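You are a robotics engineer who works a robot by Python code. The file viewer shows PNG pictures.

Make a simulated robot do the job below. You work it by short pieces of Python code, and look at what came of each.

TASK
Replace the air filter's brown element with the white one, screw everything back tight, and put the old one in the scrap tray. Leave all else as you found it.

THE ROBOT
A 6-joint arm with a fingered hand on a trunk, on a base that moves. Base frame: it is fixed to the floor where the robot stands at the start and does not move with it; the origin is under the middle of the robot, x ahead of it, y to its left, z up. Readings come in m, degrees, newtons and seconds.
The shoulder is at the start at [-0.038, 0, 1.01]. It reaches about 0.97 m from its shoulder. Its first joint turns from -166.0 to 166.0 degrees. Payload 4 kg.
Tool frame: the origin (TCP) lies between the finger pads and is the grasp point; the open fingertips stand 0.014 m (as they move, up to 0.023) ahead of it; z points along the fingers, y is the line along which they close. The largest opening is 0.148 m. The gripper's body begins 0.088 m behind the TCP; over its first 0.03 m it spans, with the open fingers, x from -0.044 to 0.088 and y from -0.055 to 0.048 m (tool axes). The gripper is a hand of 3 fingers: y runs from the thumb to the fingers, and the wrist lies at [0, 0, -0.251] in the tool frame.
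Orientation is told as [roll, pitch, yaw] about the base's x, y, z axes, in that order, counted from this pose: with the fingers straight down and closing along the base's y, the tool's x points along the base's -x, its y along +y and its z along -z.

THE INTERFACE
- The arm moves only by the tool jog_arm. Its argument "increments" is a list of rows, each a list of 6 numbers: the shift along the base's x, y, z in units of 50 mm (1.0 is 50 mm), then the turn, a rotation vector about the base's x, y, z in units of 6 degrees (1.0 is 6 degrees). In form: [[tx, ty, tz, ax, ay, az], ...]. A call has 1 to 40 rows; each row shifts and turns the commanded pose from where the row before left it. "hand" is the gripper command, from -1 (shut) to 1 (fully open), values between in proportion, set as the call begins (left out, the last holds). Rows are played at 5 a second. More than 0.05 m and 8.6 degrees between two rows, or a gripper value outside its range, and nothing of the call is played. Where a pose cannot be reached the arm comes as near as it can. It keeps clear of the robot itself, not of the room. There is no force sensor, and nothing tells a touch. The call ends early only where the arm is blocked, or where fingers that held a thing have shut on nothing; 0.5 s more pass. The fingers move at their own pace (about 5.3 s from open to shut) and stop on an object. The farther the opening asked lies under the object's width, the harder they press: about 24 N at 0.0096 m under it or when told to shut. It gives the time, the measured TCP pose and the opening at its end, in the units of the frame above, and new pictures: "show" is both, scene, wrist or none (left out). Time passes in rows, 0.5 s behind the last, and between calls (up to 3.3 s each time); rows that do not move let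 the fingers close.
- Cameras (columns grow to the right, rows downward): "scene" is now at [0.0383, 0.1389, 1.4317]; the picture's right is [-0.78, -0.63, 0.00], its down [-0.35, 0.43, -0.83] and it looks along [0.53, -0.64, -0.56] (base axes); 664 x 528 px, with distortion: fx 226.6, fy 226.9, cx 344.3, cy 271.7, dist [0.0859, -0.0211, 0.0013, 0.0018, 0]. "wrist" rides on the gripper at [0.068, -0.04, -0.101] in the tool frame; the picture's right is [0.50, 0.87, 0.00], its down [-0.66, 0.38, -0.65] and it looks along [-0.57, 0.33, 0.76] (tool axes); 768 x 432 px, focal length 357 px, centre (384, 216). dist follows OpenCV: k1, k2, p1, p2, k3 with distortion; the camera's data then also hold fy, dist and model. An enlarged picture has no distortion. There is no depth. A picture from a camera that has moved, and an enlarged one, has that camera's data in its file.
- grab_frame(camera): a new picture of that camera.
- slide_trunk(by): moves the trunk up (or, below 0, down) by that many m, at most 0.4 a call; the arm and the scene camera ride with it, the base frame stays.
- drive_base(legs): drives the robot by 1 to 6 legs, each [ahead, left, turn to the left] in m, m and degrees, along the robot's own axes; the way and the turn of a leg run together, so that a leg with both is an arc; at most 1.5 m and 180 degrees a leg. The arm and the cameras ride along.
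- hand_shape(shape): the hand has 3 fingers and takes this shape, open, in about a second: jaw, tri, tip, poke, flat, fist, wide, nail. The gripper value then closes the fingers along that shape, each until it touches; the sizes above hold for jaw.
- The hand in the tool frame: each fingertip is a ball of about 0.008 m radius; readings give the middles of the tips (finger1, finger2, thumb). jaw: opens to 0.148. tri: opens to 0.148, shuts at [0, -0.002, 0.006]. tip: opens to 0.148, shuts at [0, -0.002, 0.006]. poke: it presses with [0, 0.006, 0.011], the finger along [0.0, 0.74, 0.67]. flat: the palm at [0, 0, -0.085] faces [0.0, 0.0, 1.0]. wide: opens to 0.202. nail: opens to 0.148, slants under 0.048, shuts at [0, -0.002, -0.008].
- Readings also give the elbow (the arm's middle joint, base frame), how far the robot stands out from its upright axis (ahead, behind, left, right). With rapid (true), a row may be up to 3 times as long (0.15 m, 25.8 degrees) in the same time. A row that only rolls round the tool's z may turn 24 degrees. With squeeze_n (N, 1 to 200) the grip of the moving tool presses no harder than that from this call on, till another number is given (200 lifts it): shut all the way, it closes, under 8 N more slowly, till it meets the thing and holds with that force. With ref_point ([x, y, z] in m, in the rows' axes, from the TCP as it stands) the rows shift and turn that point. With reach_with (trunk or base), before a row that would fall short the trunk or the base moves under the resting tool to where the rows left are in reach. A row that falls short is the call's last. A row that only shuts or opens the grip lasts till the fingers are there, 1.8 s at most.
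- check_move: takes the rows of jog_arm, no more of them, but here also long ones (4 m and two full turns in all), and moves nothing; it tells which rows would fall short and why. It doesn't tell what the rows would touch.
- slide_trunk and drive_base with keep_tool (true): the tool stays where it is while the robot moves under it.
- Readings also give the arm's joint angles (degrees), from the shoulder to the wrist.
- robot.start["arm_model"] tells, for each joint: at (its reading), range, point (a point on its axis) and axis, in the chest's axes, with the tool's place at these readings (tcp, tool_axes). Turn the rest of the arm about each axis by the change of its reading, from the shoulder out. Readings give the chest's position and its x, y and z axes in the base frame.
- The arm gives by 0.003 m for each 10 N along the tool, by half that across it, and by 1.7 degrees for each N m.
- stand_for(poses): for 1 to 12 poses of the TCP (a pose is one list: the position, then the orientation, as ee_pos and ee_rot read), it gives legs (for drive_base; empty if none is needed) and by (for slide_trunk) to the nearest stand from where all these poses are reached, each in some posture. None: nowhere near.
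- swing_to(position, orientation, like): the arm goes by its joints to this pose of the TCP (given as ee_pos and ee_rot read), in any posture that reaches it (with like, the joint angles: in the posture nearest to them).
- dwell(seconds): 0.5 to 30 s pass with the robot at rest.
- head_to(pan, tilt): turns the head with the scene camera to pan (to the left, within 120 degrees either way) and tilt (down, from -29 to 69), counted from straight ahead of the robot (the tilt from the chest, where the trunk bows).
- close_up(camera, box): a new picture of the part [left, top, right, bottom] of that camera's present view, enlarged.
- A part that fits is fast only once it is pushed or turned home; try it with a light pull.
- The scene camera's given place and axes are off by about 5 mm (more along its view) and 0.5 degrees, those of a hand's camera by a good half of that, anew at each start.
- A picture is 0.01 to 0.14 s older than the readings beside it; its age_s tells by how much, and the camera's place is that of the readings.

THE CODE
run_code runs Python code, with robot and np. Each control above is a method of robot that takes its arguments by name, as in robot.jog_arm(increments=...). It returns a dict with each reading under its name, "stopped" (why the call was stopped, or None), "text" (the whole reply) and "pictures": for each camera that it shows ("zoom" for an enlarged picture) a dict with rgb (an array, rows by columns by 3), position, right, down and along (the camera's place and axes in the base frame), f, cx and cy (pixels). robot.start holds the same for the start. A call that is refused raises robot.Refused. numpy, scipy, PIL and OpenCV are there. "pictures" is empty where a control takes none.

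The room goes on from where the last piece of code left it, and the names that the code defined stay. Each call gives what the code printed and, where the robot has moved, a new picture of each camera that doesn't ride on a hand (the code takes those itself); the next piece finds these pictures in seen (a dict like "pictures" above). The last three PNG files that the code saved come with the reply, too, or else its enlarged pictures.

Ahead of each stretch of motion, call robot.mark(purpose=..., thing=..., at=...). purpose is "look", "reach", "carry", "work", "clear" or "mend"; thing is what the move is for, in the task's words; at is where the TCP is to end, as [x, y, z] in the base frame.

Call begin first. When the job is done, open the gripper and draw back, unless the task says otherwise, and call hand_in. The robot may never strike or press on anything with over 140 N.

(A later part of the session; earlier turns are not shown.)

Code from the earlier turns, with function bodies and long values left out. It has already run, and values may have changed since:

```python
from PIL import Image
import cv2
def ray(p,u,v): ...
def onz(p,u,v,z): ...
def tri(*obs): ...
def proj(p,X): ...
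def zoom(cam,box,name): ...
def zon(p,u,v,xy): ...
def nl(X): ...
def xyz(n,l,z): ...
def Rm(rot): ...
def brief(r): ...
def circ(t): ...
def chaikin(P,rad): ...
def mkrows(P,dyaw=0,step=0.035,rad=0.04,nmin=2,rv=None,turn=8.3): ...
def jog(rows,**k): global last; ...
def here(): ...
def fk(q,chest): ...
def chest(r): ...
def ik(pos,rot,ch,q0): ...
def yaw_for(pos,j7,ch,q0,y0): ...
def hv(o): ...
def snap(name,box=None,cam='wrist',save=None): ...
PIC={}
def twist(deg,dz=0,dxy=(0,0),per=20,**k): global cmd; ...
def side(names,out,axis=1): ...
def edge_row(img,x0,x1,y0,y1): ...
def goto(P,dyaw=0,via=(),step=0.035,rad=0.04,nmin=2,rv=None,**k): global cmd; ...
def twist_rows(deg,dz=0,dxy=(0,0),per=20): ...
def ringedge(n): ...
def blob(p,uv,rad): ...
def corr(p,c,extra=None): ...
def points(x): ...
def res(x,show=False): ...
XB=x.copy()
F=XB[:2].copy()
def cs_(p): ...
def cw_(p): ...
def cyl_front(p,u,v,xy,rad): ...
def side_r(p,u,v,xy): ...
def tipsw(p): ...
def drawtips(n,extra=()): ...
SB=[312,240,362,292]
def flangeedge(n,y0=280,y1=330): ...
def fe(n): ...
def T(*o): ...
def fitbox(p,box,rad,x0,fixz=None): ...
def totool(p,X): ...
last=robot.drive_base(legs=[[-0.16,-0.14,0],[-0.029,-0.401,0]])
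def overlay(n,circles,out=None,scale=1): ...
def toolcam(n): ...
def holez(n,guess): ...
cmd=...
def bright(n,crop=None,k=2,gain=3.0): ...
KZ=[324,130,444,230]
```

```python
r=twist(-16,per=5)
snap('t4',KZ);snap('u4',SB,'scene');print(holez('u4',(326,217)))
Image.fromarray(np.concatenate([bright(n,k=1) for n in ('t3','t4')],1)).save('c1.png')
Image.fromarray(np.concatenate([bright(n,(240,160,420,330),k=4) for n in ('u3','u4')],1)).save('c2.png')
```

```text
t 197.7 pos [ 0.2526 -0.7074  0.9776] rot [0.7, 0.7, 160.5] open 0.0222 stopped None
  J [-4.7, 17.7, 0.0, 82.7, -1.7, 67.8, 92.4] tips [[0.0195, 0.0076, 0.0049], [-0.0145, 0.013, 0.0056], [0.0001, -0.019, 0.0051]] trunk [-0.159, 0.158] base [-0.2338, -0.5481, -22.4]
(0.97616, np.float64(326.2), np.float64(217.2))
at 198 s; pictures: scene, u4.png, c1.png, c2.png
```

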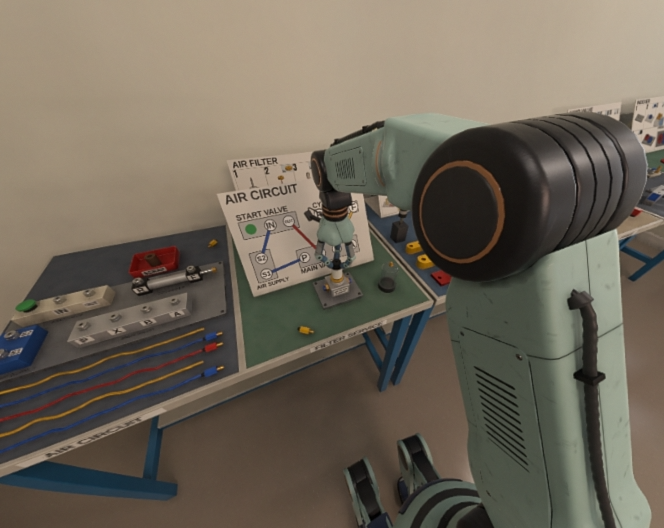

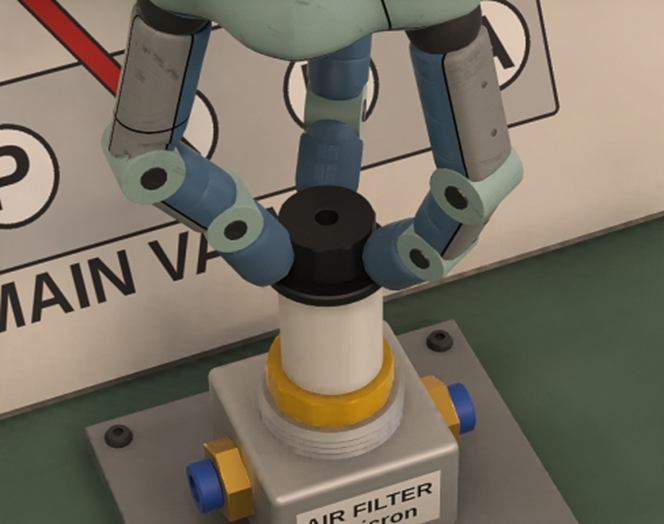

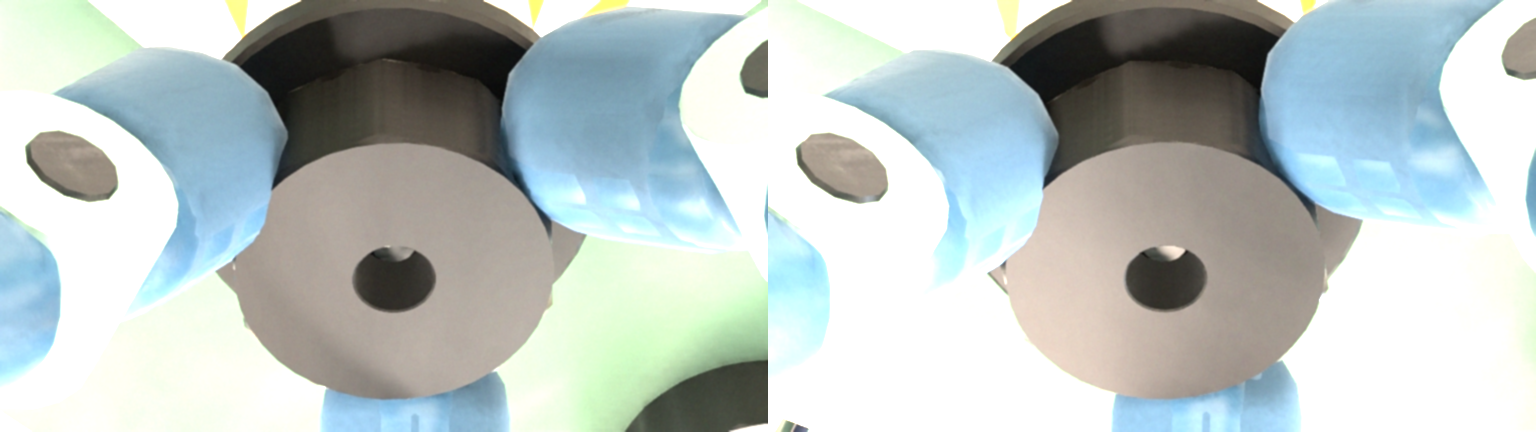

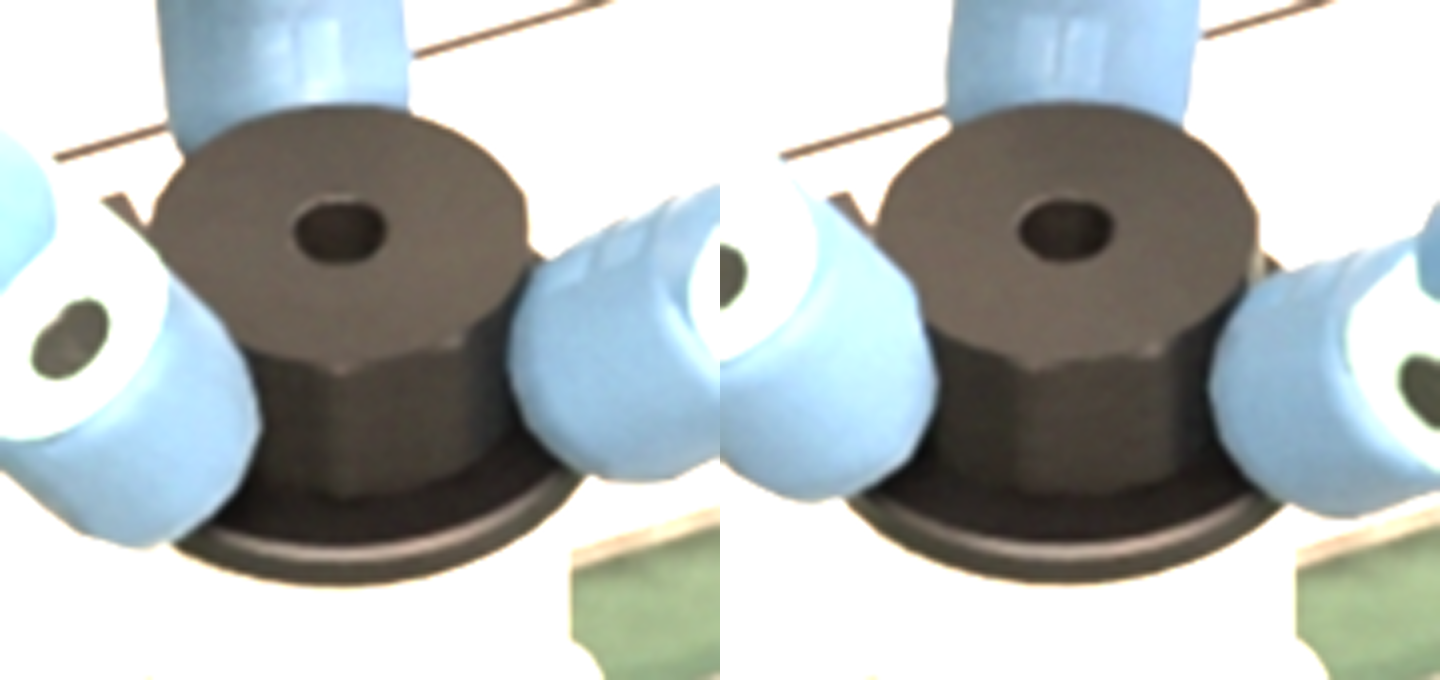

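```python
r=twist(-13,per=5)
snap('t5',KZ);snap('u5',SB,'scene');print(holez('u5',(326,217)))
Image.fromarray(np.concatenate([bright(n,k=1) for n in ('t4','t5')],1)).save('c1.png')
Image.fromarray(np.concatenate([bright(n,(240,160,420,330),k=4) for n in ('u4','u5')],1)).save('c2.png')
```

```text
t 198.8 pos [ 0.2524 -0.707   0.9776] rot [0.3, 0.8, 147.8] open 0.0221 stopped None
  J [-4.6, 17.7, 0.0, 82.8, -1.5, 67.8, 105.0] tips [[0.0206, 0.0061, 0.0058], [-0.0132, 0.0143, 0.0063], [0.0001, -0.019, 0.0051]] trunk [-0.159, 0.158] base [-0.2338, -0.5481, -22.4]
(0.97615, np.float64(326.2), np.float64(217.1))
at 199 s; pictures: scene, u5.png, c1.png, c2.png
```

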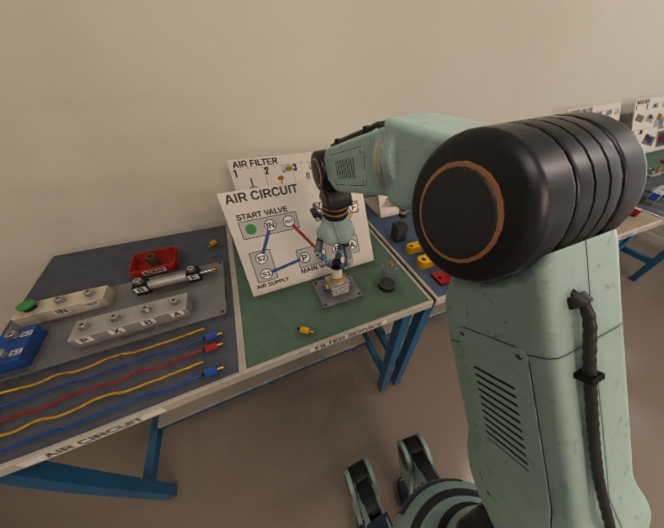

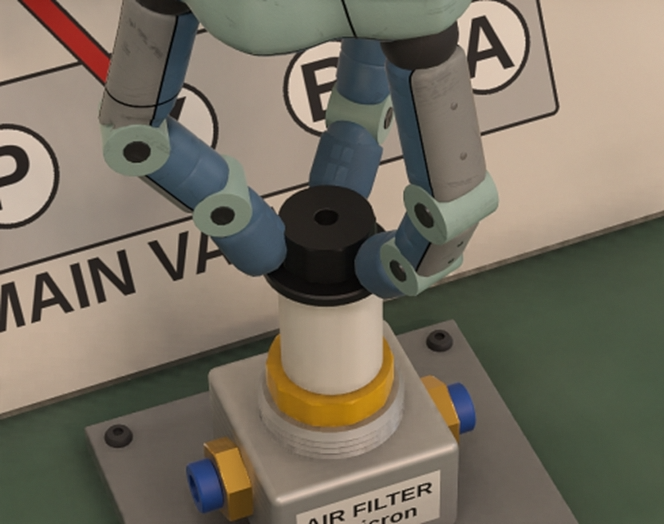

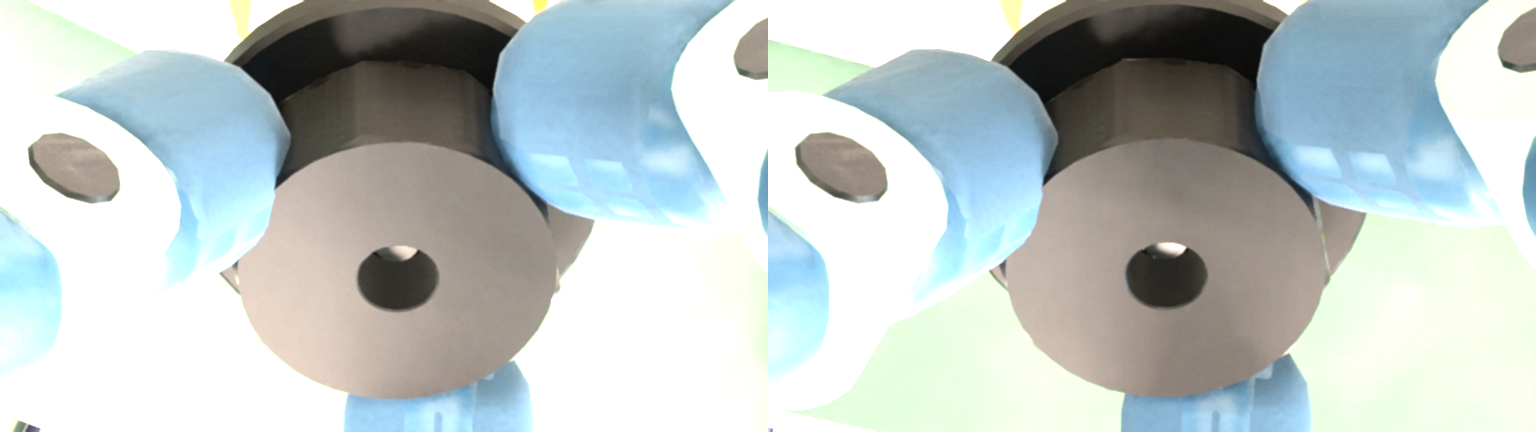

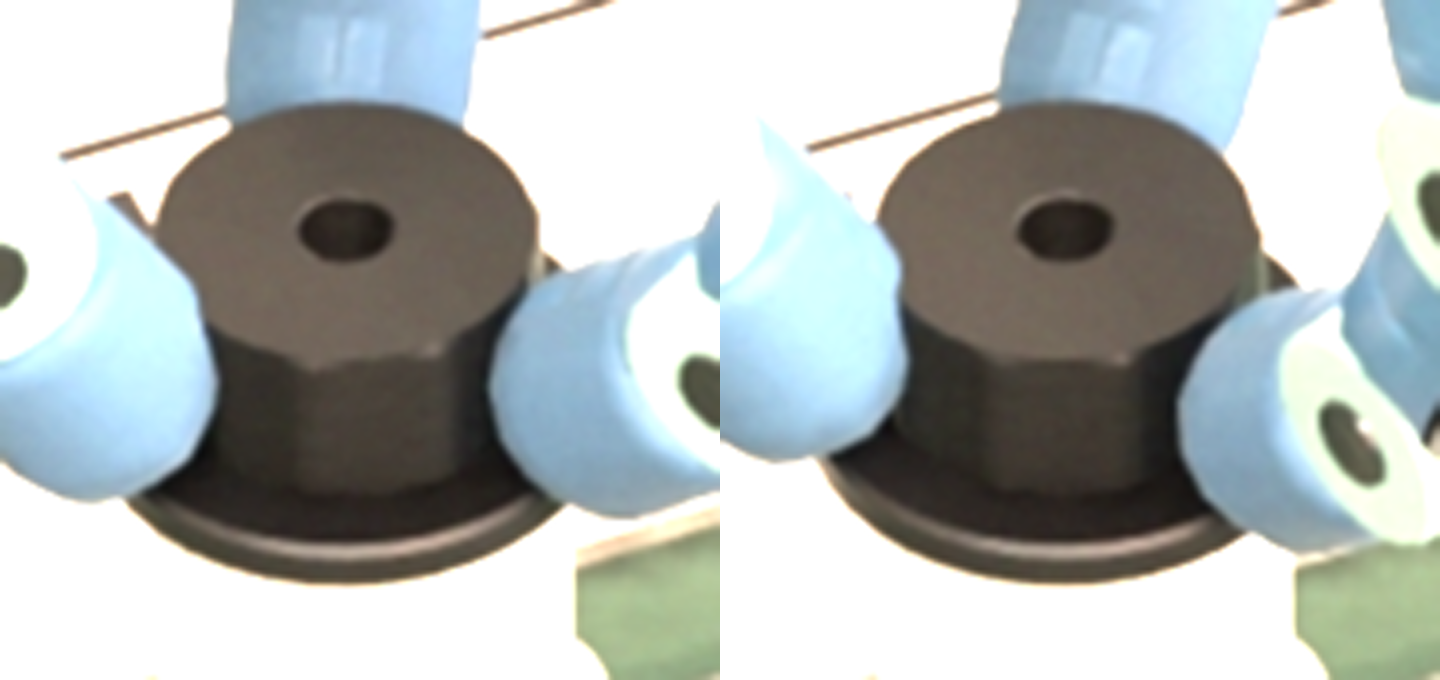

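```python
r=twist(-24,per=6)
snap('t6',KZ);snap('u6',SB,'scene');print(holez('u6',(326,217)))
Image.fromarray(np.concatenate([bright(n,k=1) for n in ('t5','t6')],1)).save('c1.png')
Image.fromarray(np.concatenate([bright(n,(240,160,420,330),k=4) for n in ('u5','u6')],1)).save('c2.png')
```

```text
t 200.1 pos [ 0.2539 -0.7069  0.9778] rot [0.1, 0.9, 123.6] open 0.0221 stopped None
  J [-4.8, 17.9, 0.0, 82.5, -1.7, 68.1, 129.3] tips [[0.0232, 0.0023, 0.0065], [-0.0092, 0.0172, 0.0061], [0.0001, -0.019, 0.0051]] trunk [-0.159, 0.158] base [-0.2338, -0.5482, -22.4]
(0.9761, np.float64(327.0), np.float64(217.3))
at 200 s; pictures: scene, u6.png, c1.png, c2.png
```

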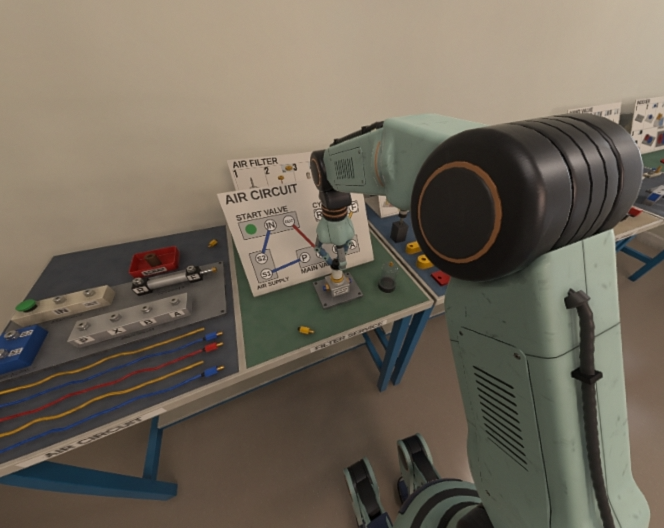

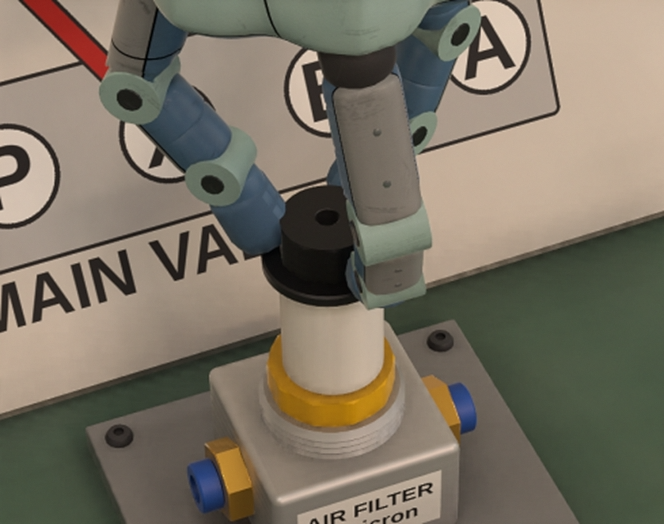

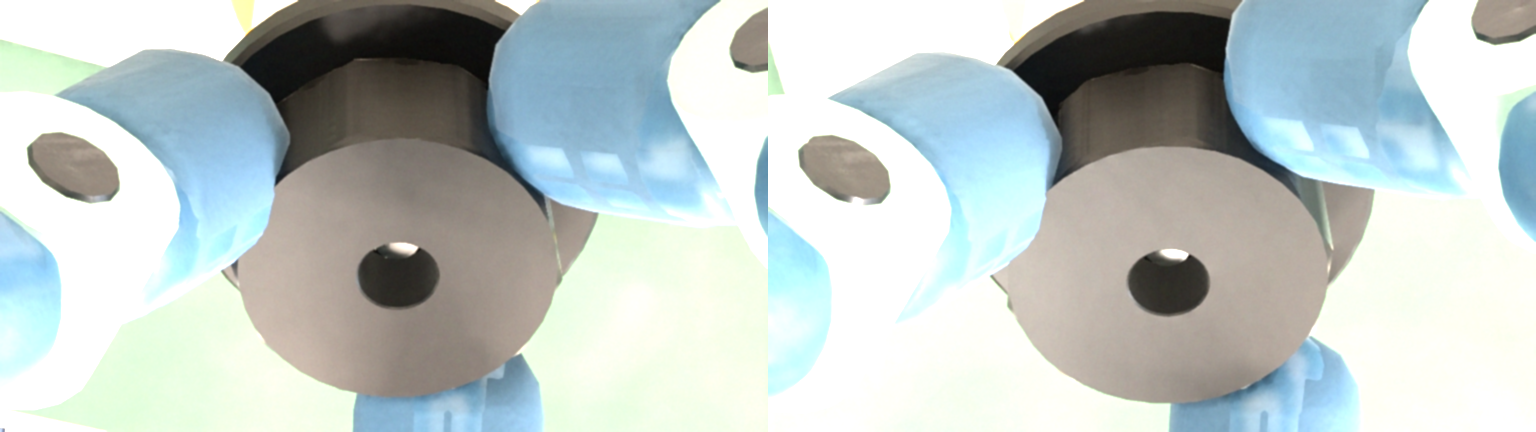

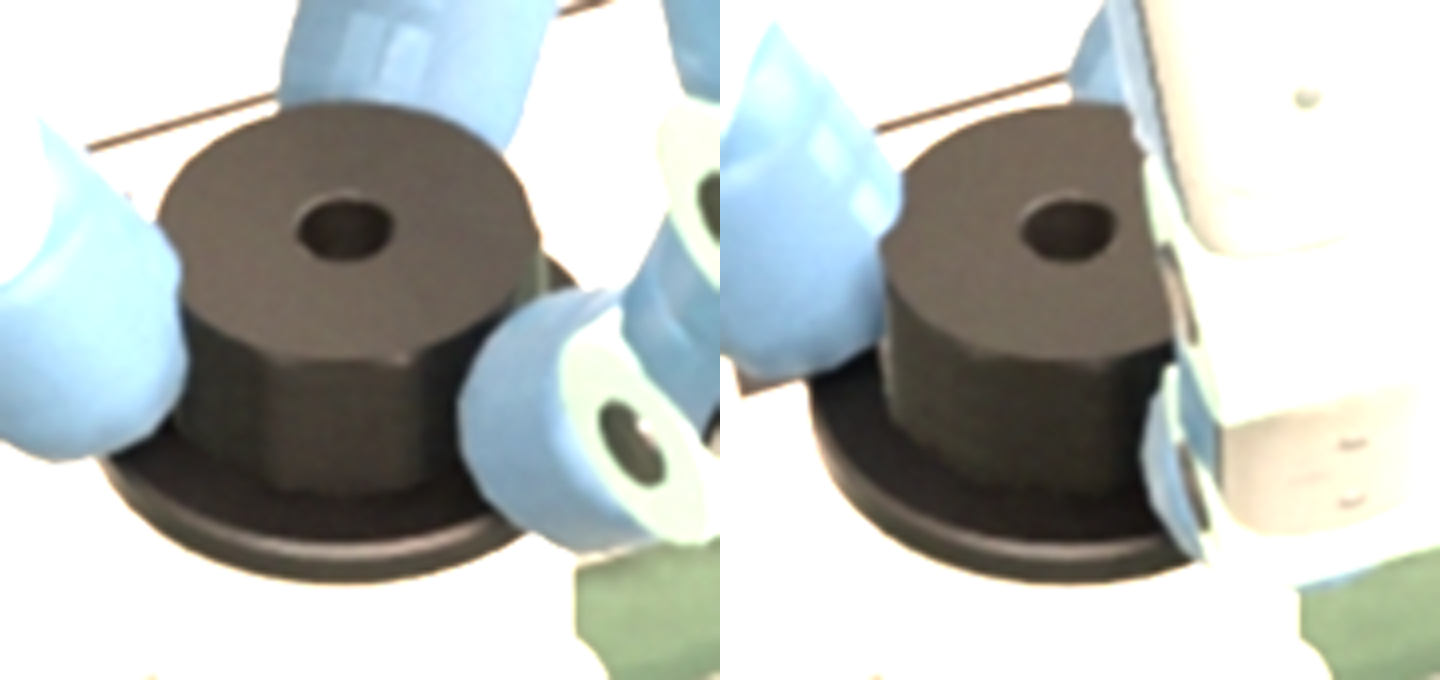

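```python
robot.mark(purpose='clear',thing="air filter's black knob",at=[F[0],F[1],1.02])
r=jog(np.zeros((1,6)),hand=hv(0.045))
snap('t7',KZ);snap('u7',SB,'scene')
print(tri((cw_(PIC['w15']),388,336),(cw_(PIC['w36f']),98,151)), onz(cw_(PIC['w15']),388,336,0.956))
BP=np.array([0.1603,-0.8387])
robot.mark(purpose='reach',thing="air filter's bowl",at=[BP[0],BP[1],0.9])
rot=last['ee_rot'];rv=(-0.15,-0.35,0)
r=goto(np.r_[BP,0.9],dyaw=160,via=[np.r_[cmd[:2],1.025],np.r_[BP,1.025]],step=0.025,rad=0.03,rv=rv,hand=hv(0.074));print(cmd)
snap('k26',SB,'scene');print(holez('k26',(326,217)));snap('w60');
side(['w15','w60'],'c1.png')
```

```text
t 201.2 pos [ 0.2525 -0.7085  0.9757] rot [0.0, 0.6, 123.6] open 0.0461 stopped None
  J [-4.6, 18.1, 0.0, 82.4, -1.3, 68.0, 129.2] tips [[0.0274, 0.0148, 0.0066], [-0.0267, 0.0155, 0.0059], [-0.0001, -0.0309, 0.0053]] trunk [-0.159, 0.158] base [-0.2338, -0.5482, -22.4]
(array([ 0.1601, -0.8388,  0.9546]), [0.0013, 0.0013]) [ 0.1627 -0.8414  0.956 ]
t 205.6 pos [ 0.1613 -0.8383  0.8983] rot [0.1, 1.0, -76.2] open 0.0735 stopped None
  J [14.1, 20.0, 0.0, 93.4, 4.1, 56.6, -52.3] tips [[0.0383, 0.0215, 0.0055], [-0.0398, 0.0217, 0.0064], [-0.0005, -0.0452, 0.0063]] trunk [-0.159, 0.158] base [-0.2338, -0.5482, -22.4]
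[ 0.1603 -0.8387  0.9   ]
(0.97626, np.float64(326.3), np.float64(217.7))
at 206 s; pictures: scene, k26.png, w60.png, c1.png
```

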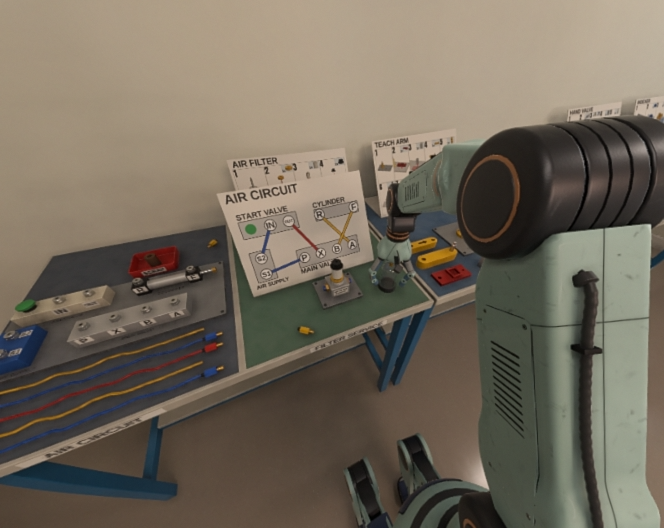

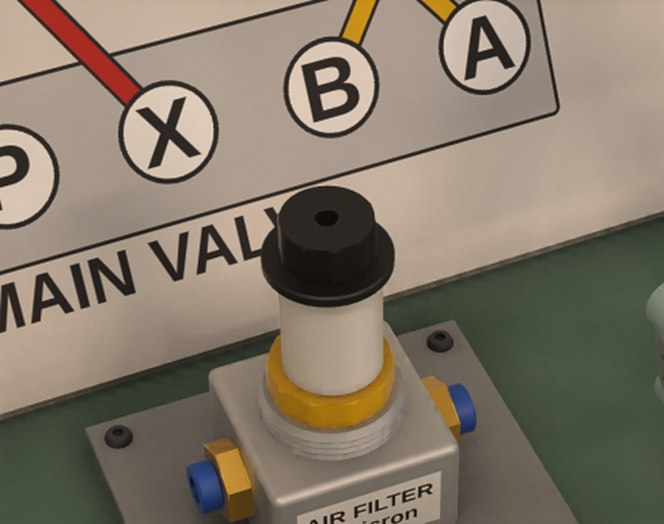

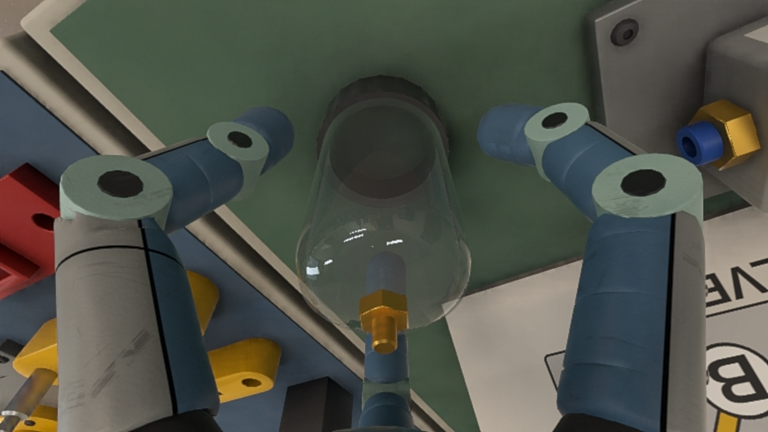

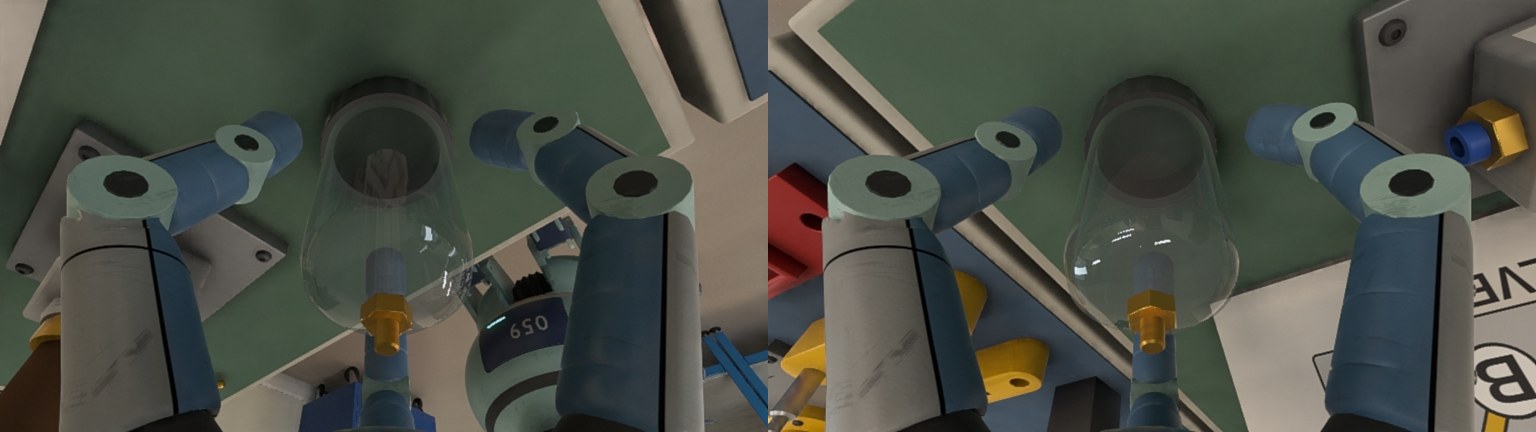

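```python
r=jog(np.zeros((1,6)),hand=-1);print(circ(last['fingertips']))
snap('w61')
robot.mark(purpose='carry',thing="air filter's bowl",at=[F[0],F[1],0.954])
G=np.array([0.2536,-0.7076])
r=goto(np.r_[G,1.04],dyaw=134,via=[np.r_[BP,1.07],np.r_[G,1.07]],step=0.025,rad=0.035);print(cmd)
snap('w62',[214,0,554,370]);snap('k27',[306,226,368,298],'scene');
```

```text
t 207.1 pos [ 0.1612 -0.8384  0.8985] rot [0.1, 0.9, -76.5] open 0.045 stopped None
  J [14.1, 19.9, 0.0, 93.4, 4.1, 56.5, -52.0] tips [[0.0263, 0.016, 0.0061], [-0.0281, 0.0157, 0.0055], [0.0002, -0.0291, 0.0054]] trunk [-0.159, 0.158] base [-0.2338, -0.5482, -22.4]
(array([-0.0008,  0.0016]), np.float64(0.03071029276874644))
t 210.9 pos [ 0.2526 -0.7083  1.0397] rot [0.4, 0.9, 57.6] open 0.0451 stopped None
  J [-4.8, 16.8, 0.0, 73.8, -1.6, 78.8, -164.8] tips [[0.0263, 0.016, 0.0061], [-0.0281, 0.0157, 0.0055], [0.0006, -0.029, 0.0046]] trunk [-0.159, 0.158] base [-0.2338, -0.5482, -22.4]
[ 0.2536 -0.7076  1.04  ]
at 211 s; pictures: scene, w61.png, w62.png, k27.png
```

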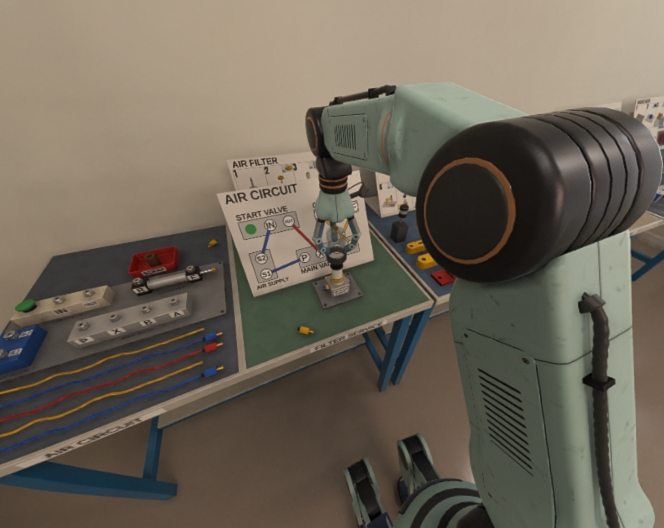

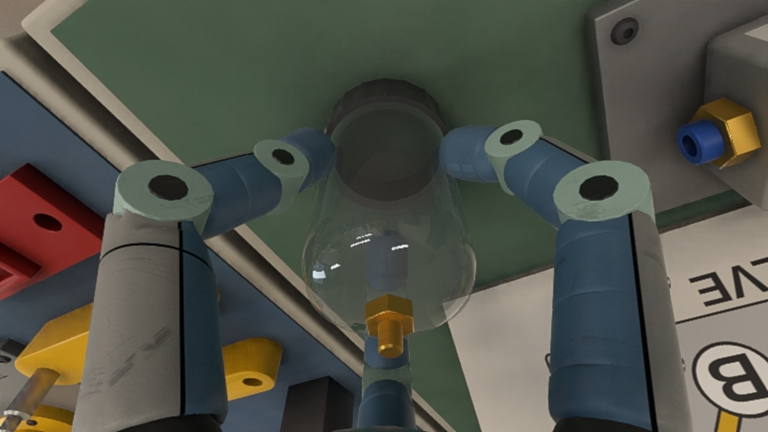

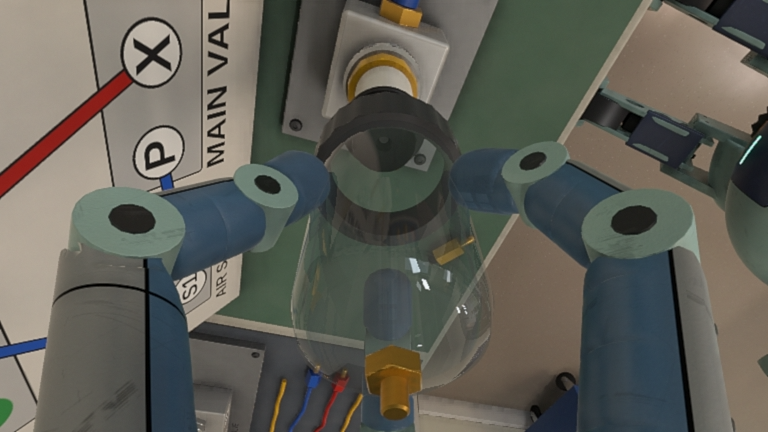

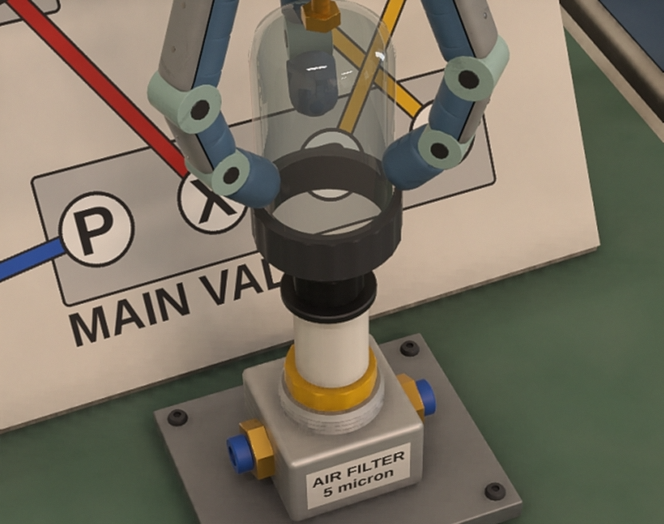

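```python
r=goto(np.r_[cmd[:2]+[0.0008,-0.0004],0.965],via=[cmd+[0.0008,-0.0004,-0.008]],step=0.012,rad=0.004);print(cmd)
BB=[284,40,484,200];SB2=[312,248,362,300]
snap('w63',BB);snap('k28',SB2,'scene');
Image.fromarray(bright('w63',gain=1.8)).save('w63.png');Image.fromarray(bright('k28',gain=1.5)).save('k28.png')
```

```text
t 212.8 pos [ 0.2542 -0.7092  0.9638] rot [0.4, 0.8, 57.4] open 0.0451 stopped None
  J [-4.6, 19.4, 0.0, 82.3, -1.6, 67.9, -164.5] tips [[0.0263, 0.016, 0.0061], [-0.0281, 0.0157, 0.0055], [0.0006, -0.029, 0.0046]] trunk [-0.159, 0.158] base [-0.2338, -0.5482, -22.4]
[ 0.2544 -0.708   0.965 ]
at 213 s; pictures: scene, w63.png, k28.png
```

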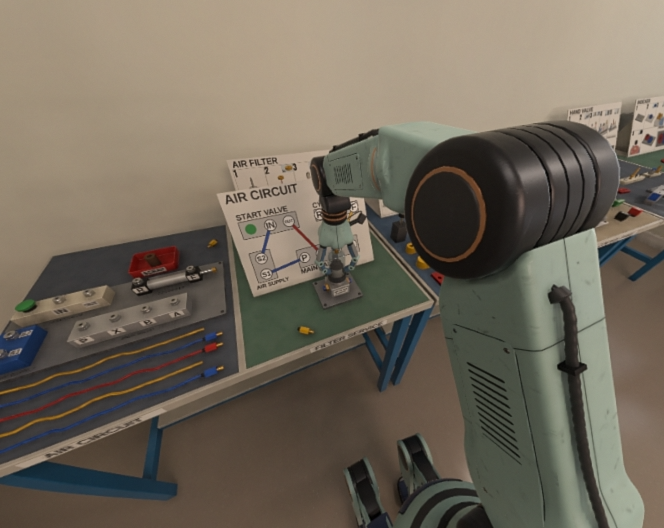

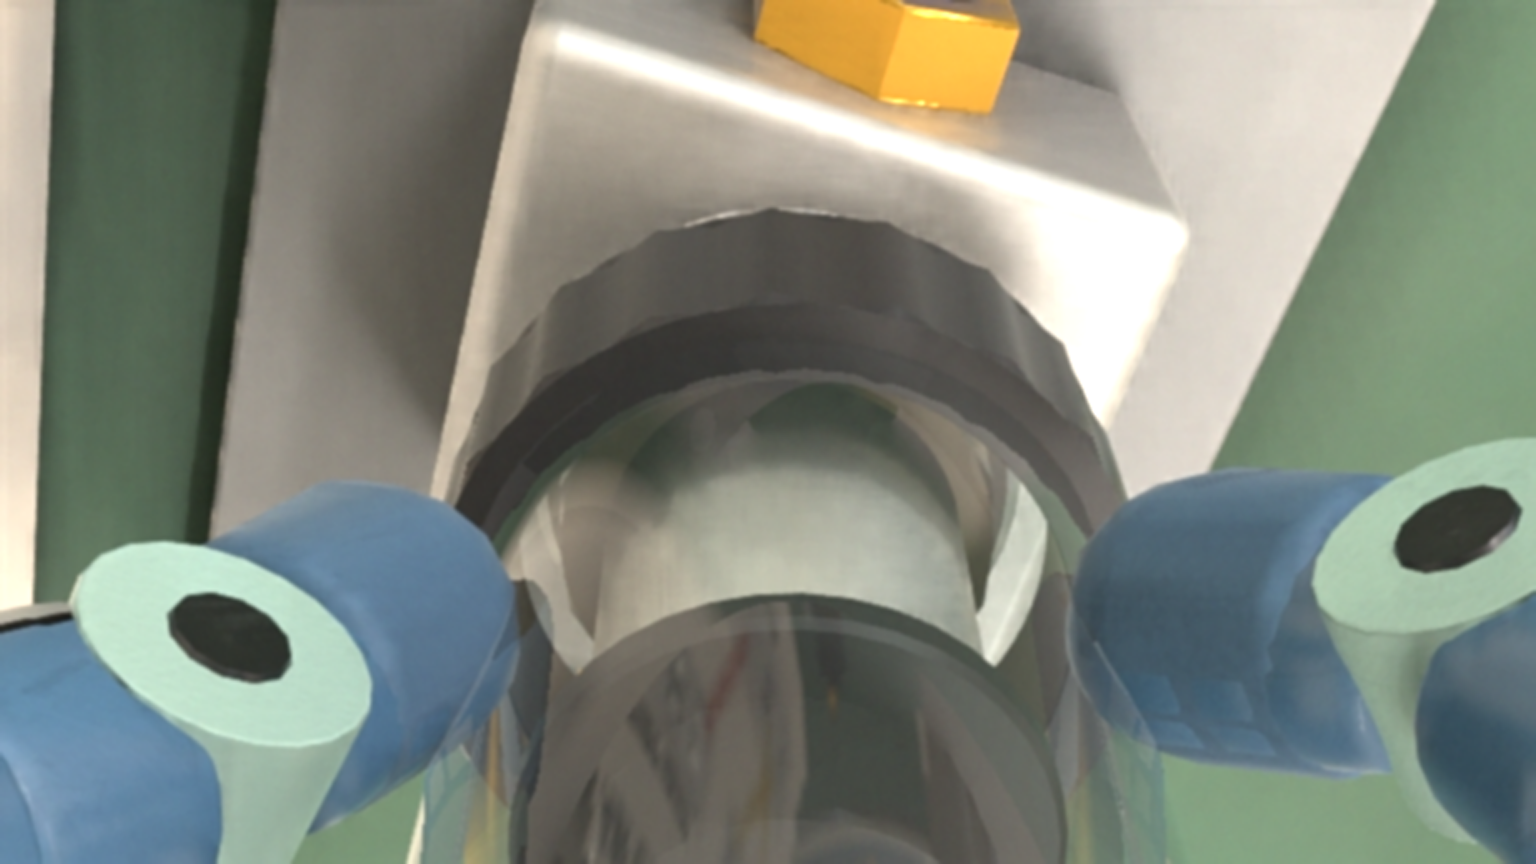

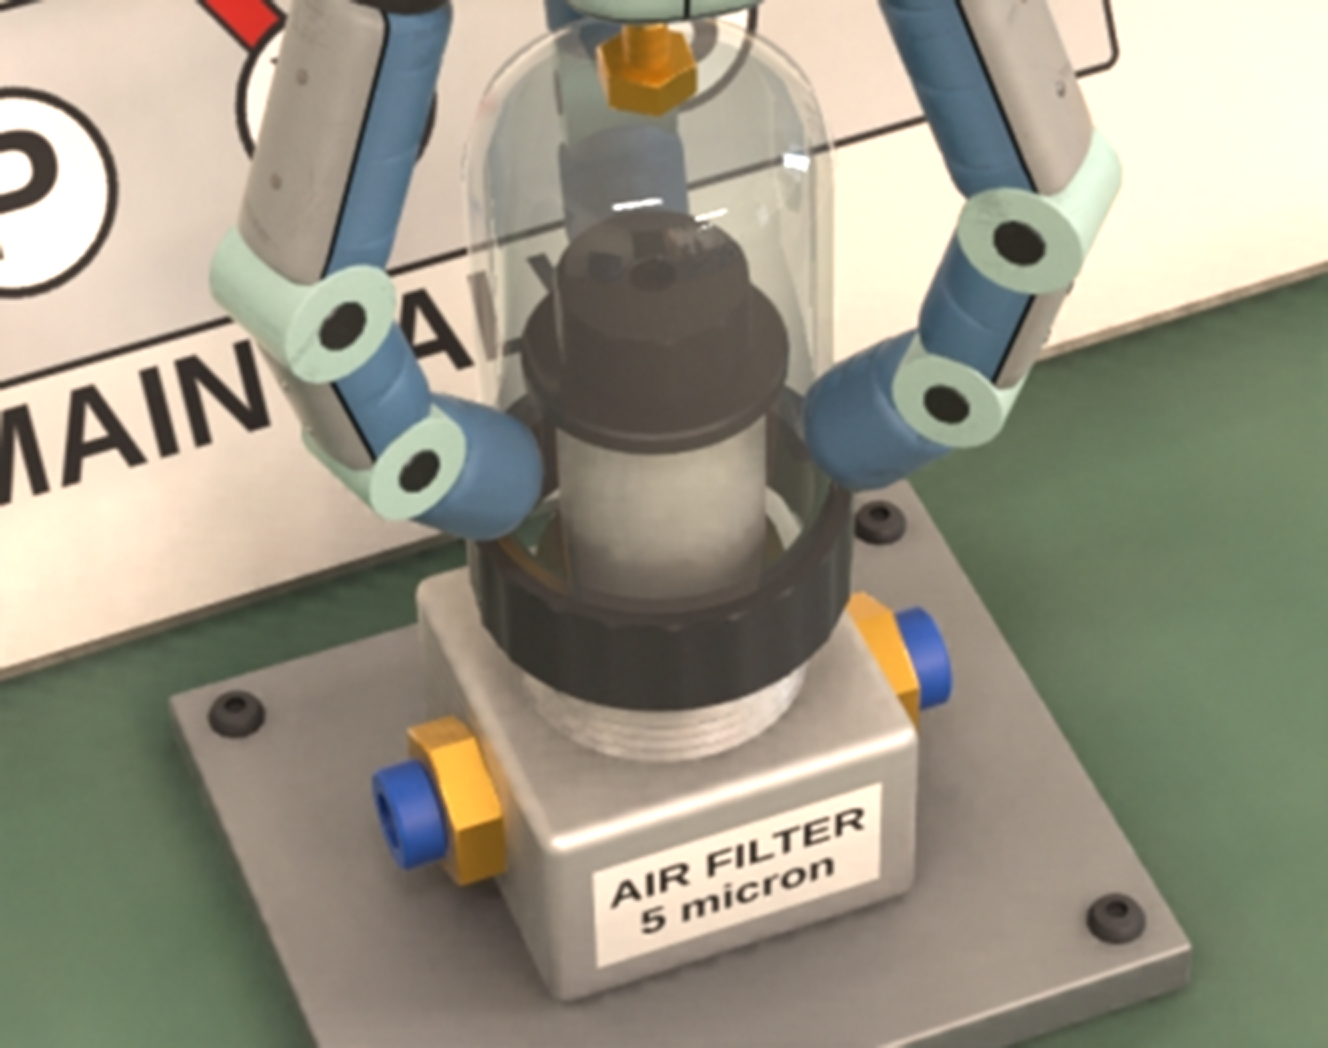

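```python
def ringz(n,u0):
    p=PIC[n];g=p['rgb'][345:412,u0-8:u0+8].astype(float).mean((1,2));
    j=np.argmax(g>75);seg=g[max(0,j-22):j];b=np.median(seg[:8]);i=j
    while g[i-1]>b+6:i-=1
    v=345+i-1+(b+6-g[i-1])/(g[i]-g[i-1])
    Z=cs_(p);off=np.mean([proj(Z,points(XB)[k])[0]-blob(Z,proj(Z,points(XB)[k])[0],16)[0] for k in ('s1','s3')],0)
    return round(float(cyl_front(Z,u0+off[0],v+off[1],F,0.0287)[2]),5)
print([ringz('sb%d'%i,326) for i in range(8)])
r=goto(np.r_[cmd[:2]+[0.0001,0],0.9532],step=0.004);print(cmd)
snap('w64',BB);snap('k29',SB2,'scene');h=ringz('k29',334);print('ring',h)
if h-ringz('sb0',326)<0.0052:
    robot.mark(purpose='work',thing="air filter's bowl (screw tight)",at=[F[0],F[1],0.95])
    snap('h0',[300,250,480,360])
    r=twist(-330,dz=-0.0028,dxy=(-0.0002,0.0004),per=22);print(cmd)
    snap('h1',[300,250,480,360]);snap('w65');snap('k30',SB2,'scene');print('ring',ringz('k30',334))
    side(['h0','h1'],'c1.png')
```

```text
[0.89932, 0.89974, 0.90049, 0.9013, 0.90133, 0.90257, 0.90371, 0.90367]
t 213.9 pos [ 0.2549 -0.7088  0.9519] rot [0.4, 0.8, 57.4] open 0.0451 stopped None
  J [-4.6, 20.0, 0.0, 83.4, -1.7, 66.1, -164.5] tips [[0.0263, 0.016, 0.0061], [-0.0281, 0.0157, 0.0055], [0.0006, -0.029, 0.0046]] trunk [-0.159, 0.158] base [-0.2338, -0.5482, -22.4]
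[ 0.2545 -0.708   0.9532]
ring 0.90406
t 217.5 pos [ 0.2543 -0.7081  0.9506] rot [0.0, 0.7, 87.4] open 0.0464 stopped None
  J [-4.7, 19.6, 0.0, 84.5, -1.7, 64.7, 165.6] tips [[0.0264, 0.0154, 0.0047], [-0.0266, 0.0152, 0.0053], [0.0006, -0.029, 0.0046]] trunk [-0.159, 0.158] base [-0.2338, -0.5482, -22.4]
[ 0.2543 -0.7076  0.9504]
ring 0.90163
at 217 s; pictures: scene, w65.png, k30.png, c1.png
```

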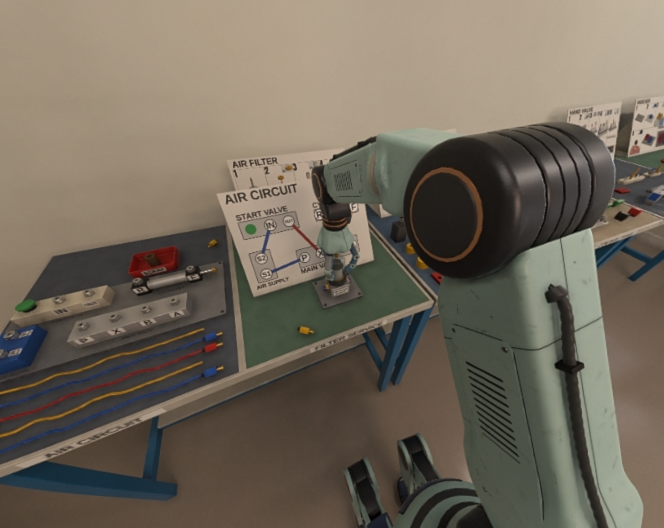

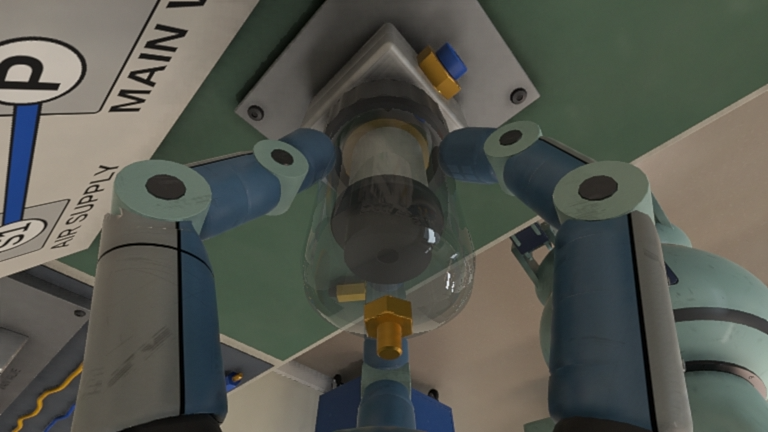

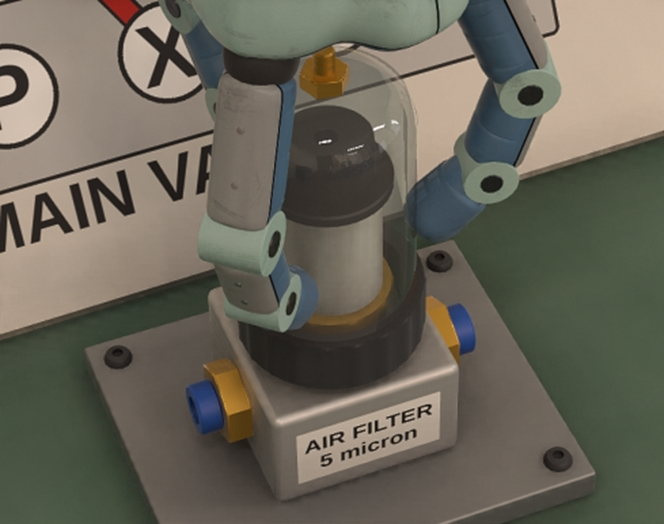

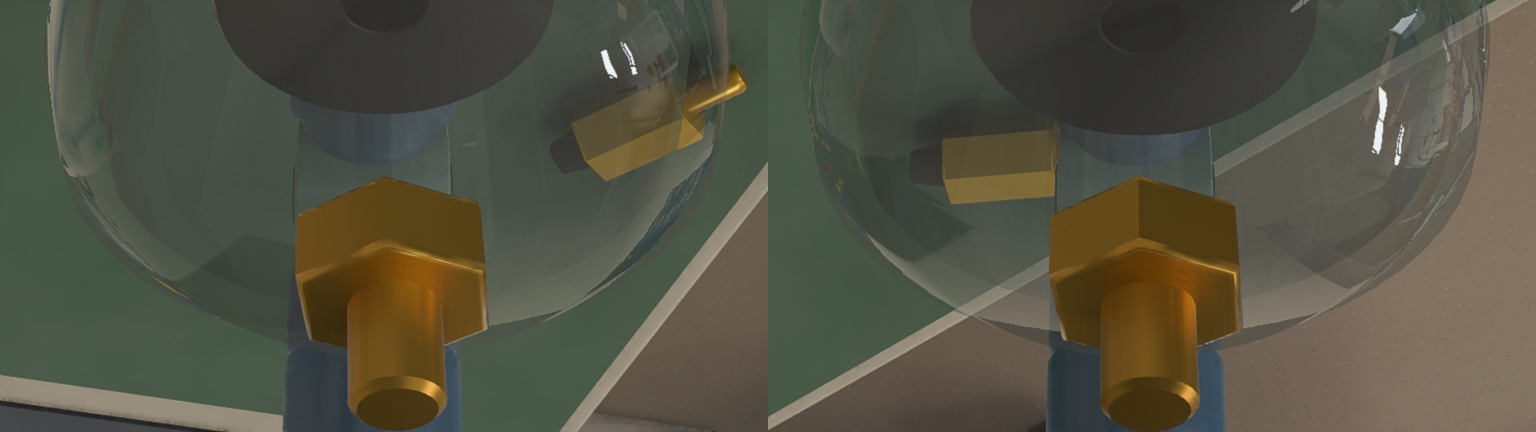

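```python
r=jog(np.zeros((1,6)),hand=hv(0.062))
r=twist(331,dz=0.0002,per=23.5)
r=jog(np.zeros((1,6)),hand=-1)
HB=[300,260,480,370]
snap('h2',HB)
r=twist(-331,dz=-0.0022,per=22);print(cmd)
snap('h3',HB);snap('k31',SB2,'scene');print('ring',ringz('k31',334))
side(['h2','h3'],'c1.png')
```

```text
t 218.5 pos [ 0.2544 -0.7079  0.9506] rot [0.1, 0.7, 87.6] open 0.0633 stopped None
  J [-4.7, 19.7, 0.0, 84.4, -1.7, 64.8, 165.4] tips [[0.0339, 0.0203, 0.0058], [-0.0336, 0.0194, 0.0048], [0.0001, -0.0386, 0.0062]] trunk [-0.159, 0.158] base [-0.2338, -0.5482, -22.4]
t 222.0 pos [ 0.2547 -0.7086  0.9508] rot [0.5, 0.8, 58.6] open 0.0636 stopped None
  J [-4.6, 20.2, 0.0, 83.5, -1.7, 65.8, -165.7] tips [[0.0328, 0.02, 0.0058], [-0.0336, 0.0194, 0.0048], [0.0001, -0.0386, 0.0062]] trunk [-0.159, 0.158] base [-0.2338, -0.5482, -22.4]
t 223.4 pos [ 0.2545 -0.7085  0.9503] rot [0.4, 0.8, 58.2] open 0.0471 stopped None
  J [-4.6, 20.1, 0.0, 83.6, -1.7, 65.7, -165.4] tips [[0.0258, 0.0154, 0.0051], [-0.027, 0.0155, 0.0042], [0.0006, -0.0291, 0.005]] trunk [-0.159, 0.158] base [-0.2339, -0.5482, -22.4]
t 227.8 pos [ 0.2551 -0.709   0.9472] rot [0.6, 0.8, 87.5] open 0.0471 stopped None
  J [-4.7, 20.0, 0.0, 84.1, -1.9, 65.1, 165.7] tips [[0.0258, 0.0154, 0.0051], [-0.0268, 0.0144, 0.005], [0.0006, -0.0291, 0.005]] trunk [-0.159, 0.158] base [-0.2338, -0.5482, -22.4]
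[ 0.2543 -0.7076  0.9484]
ring 0.89954
at 228 s; pictures: scene, h3.png, k31.png, c1.png
```

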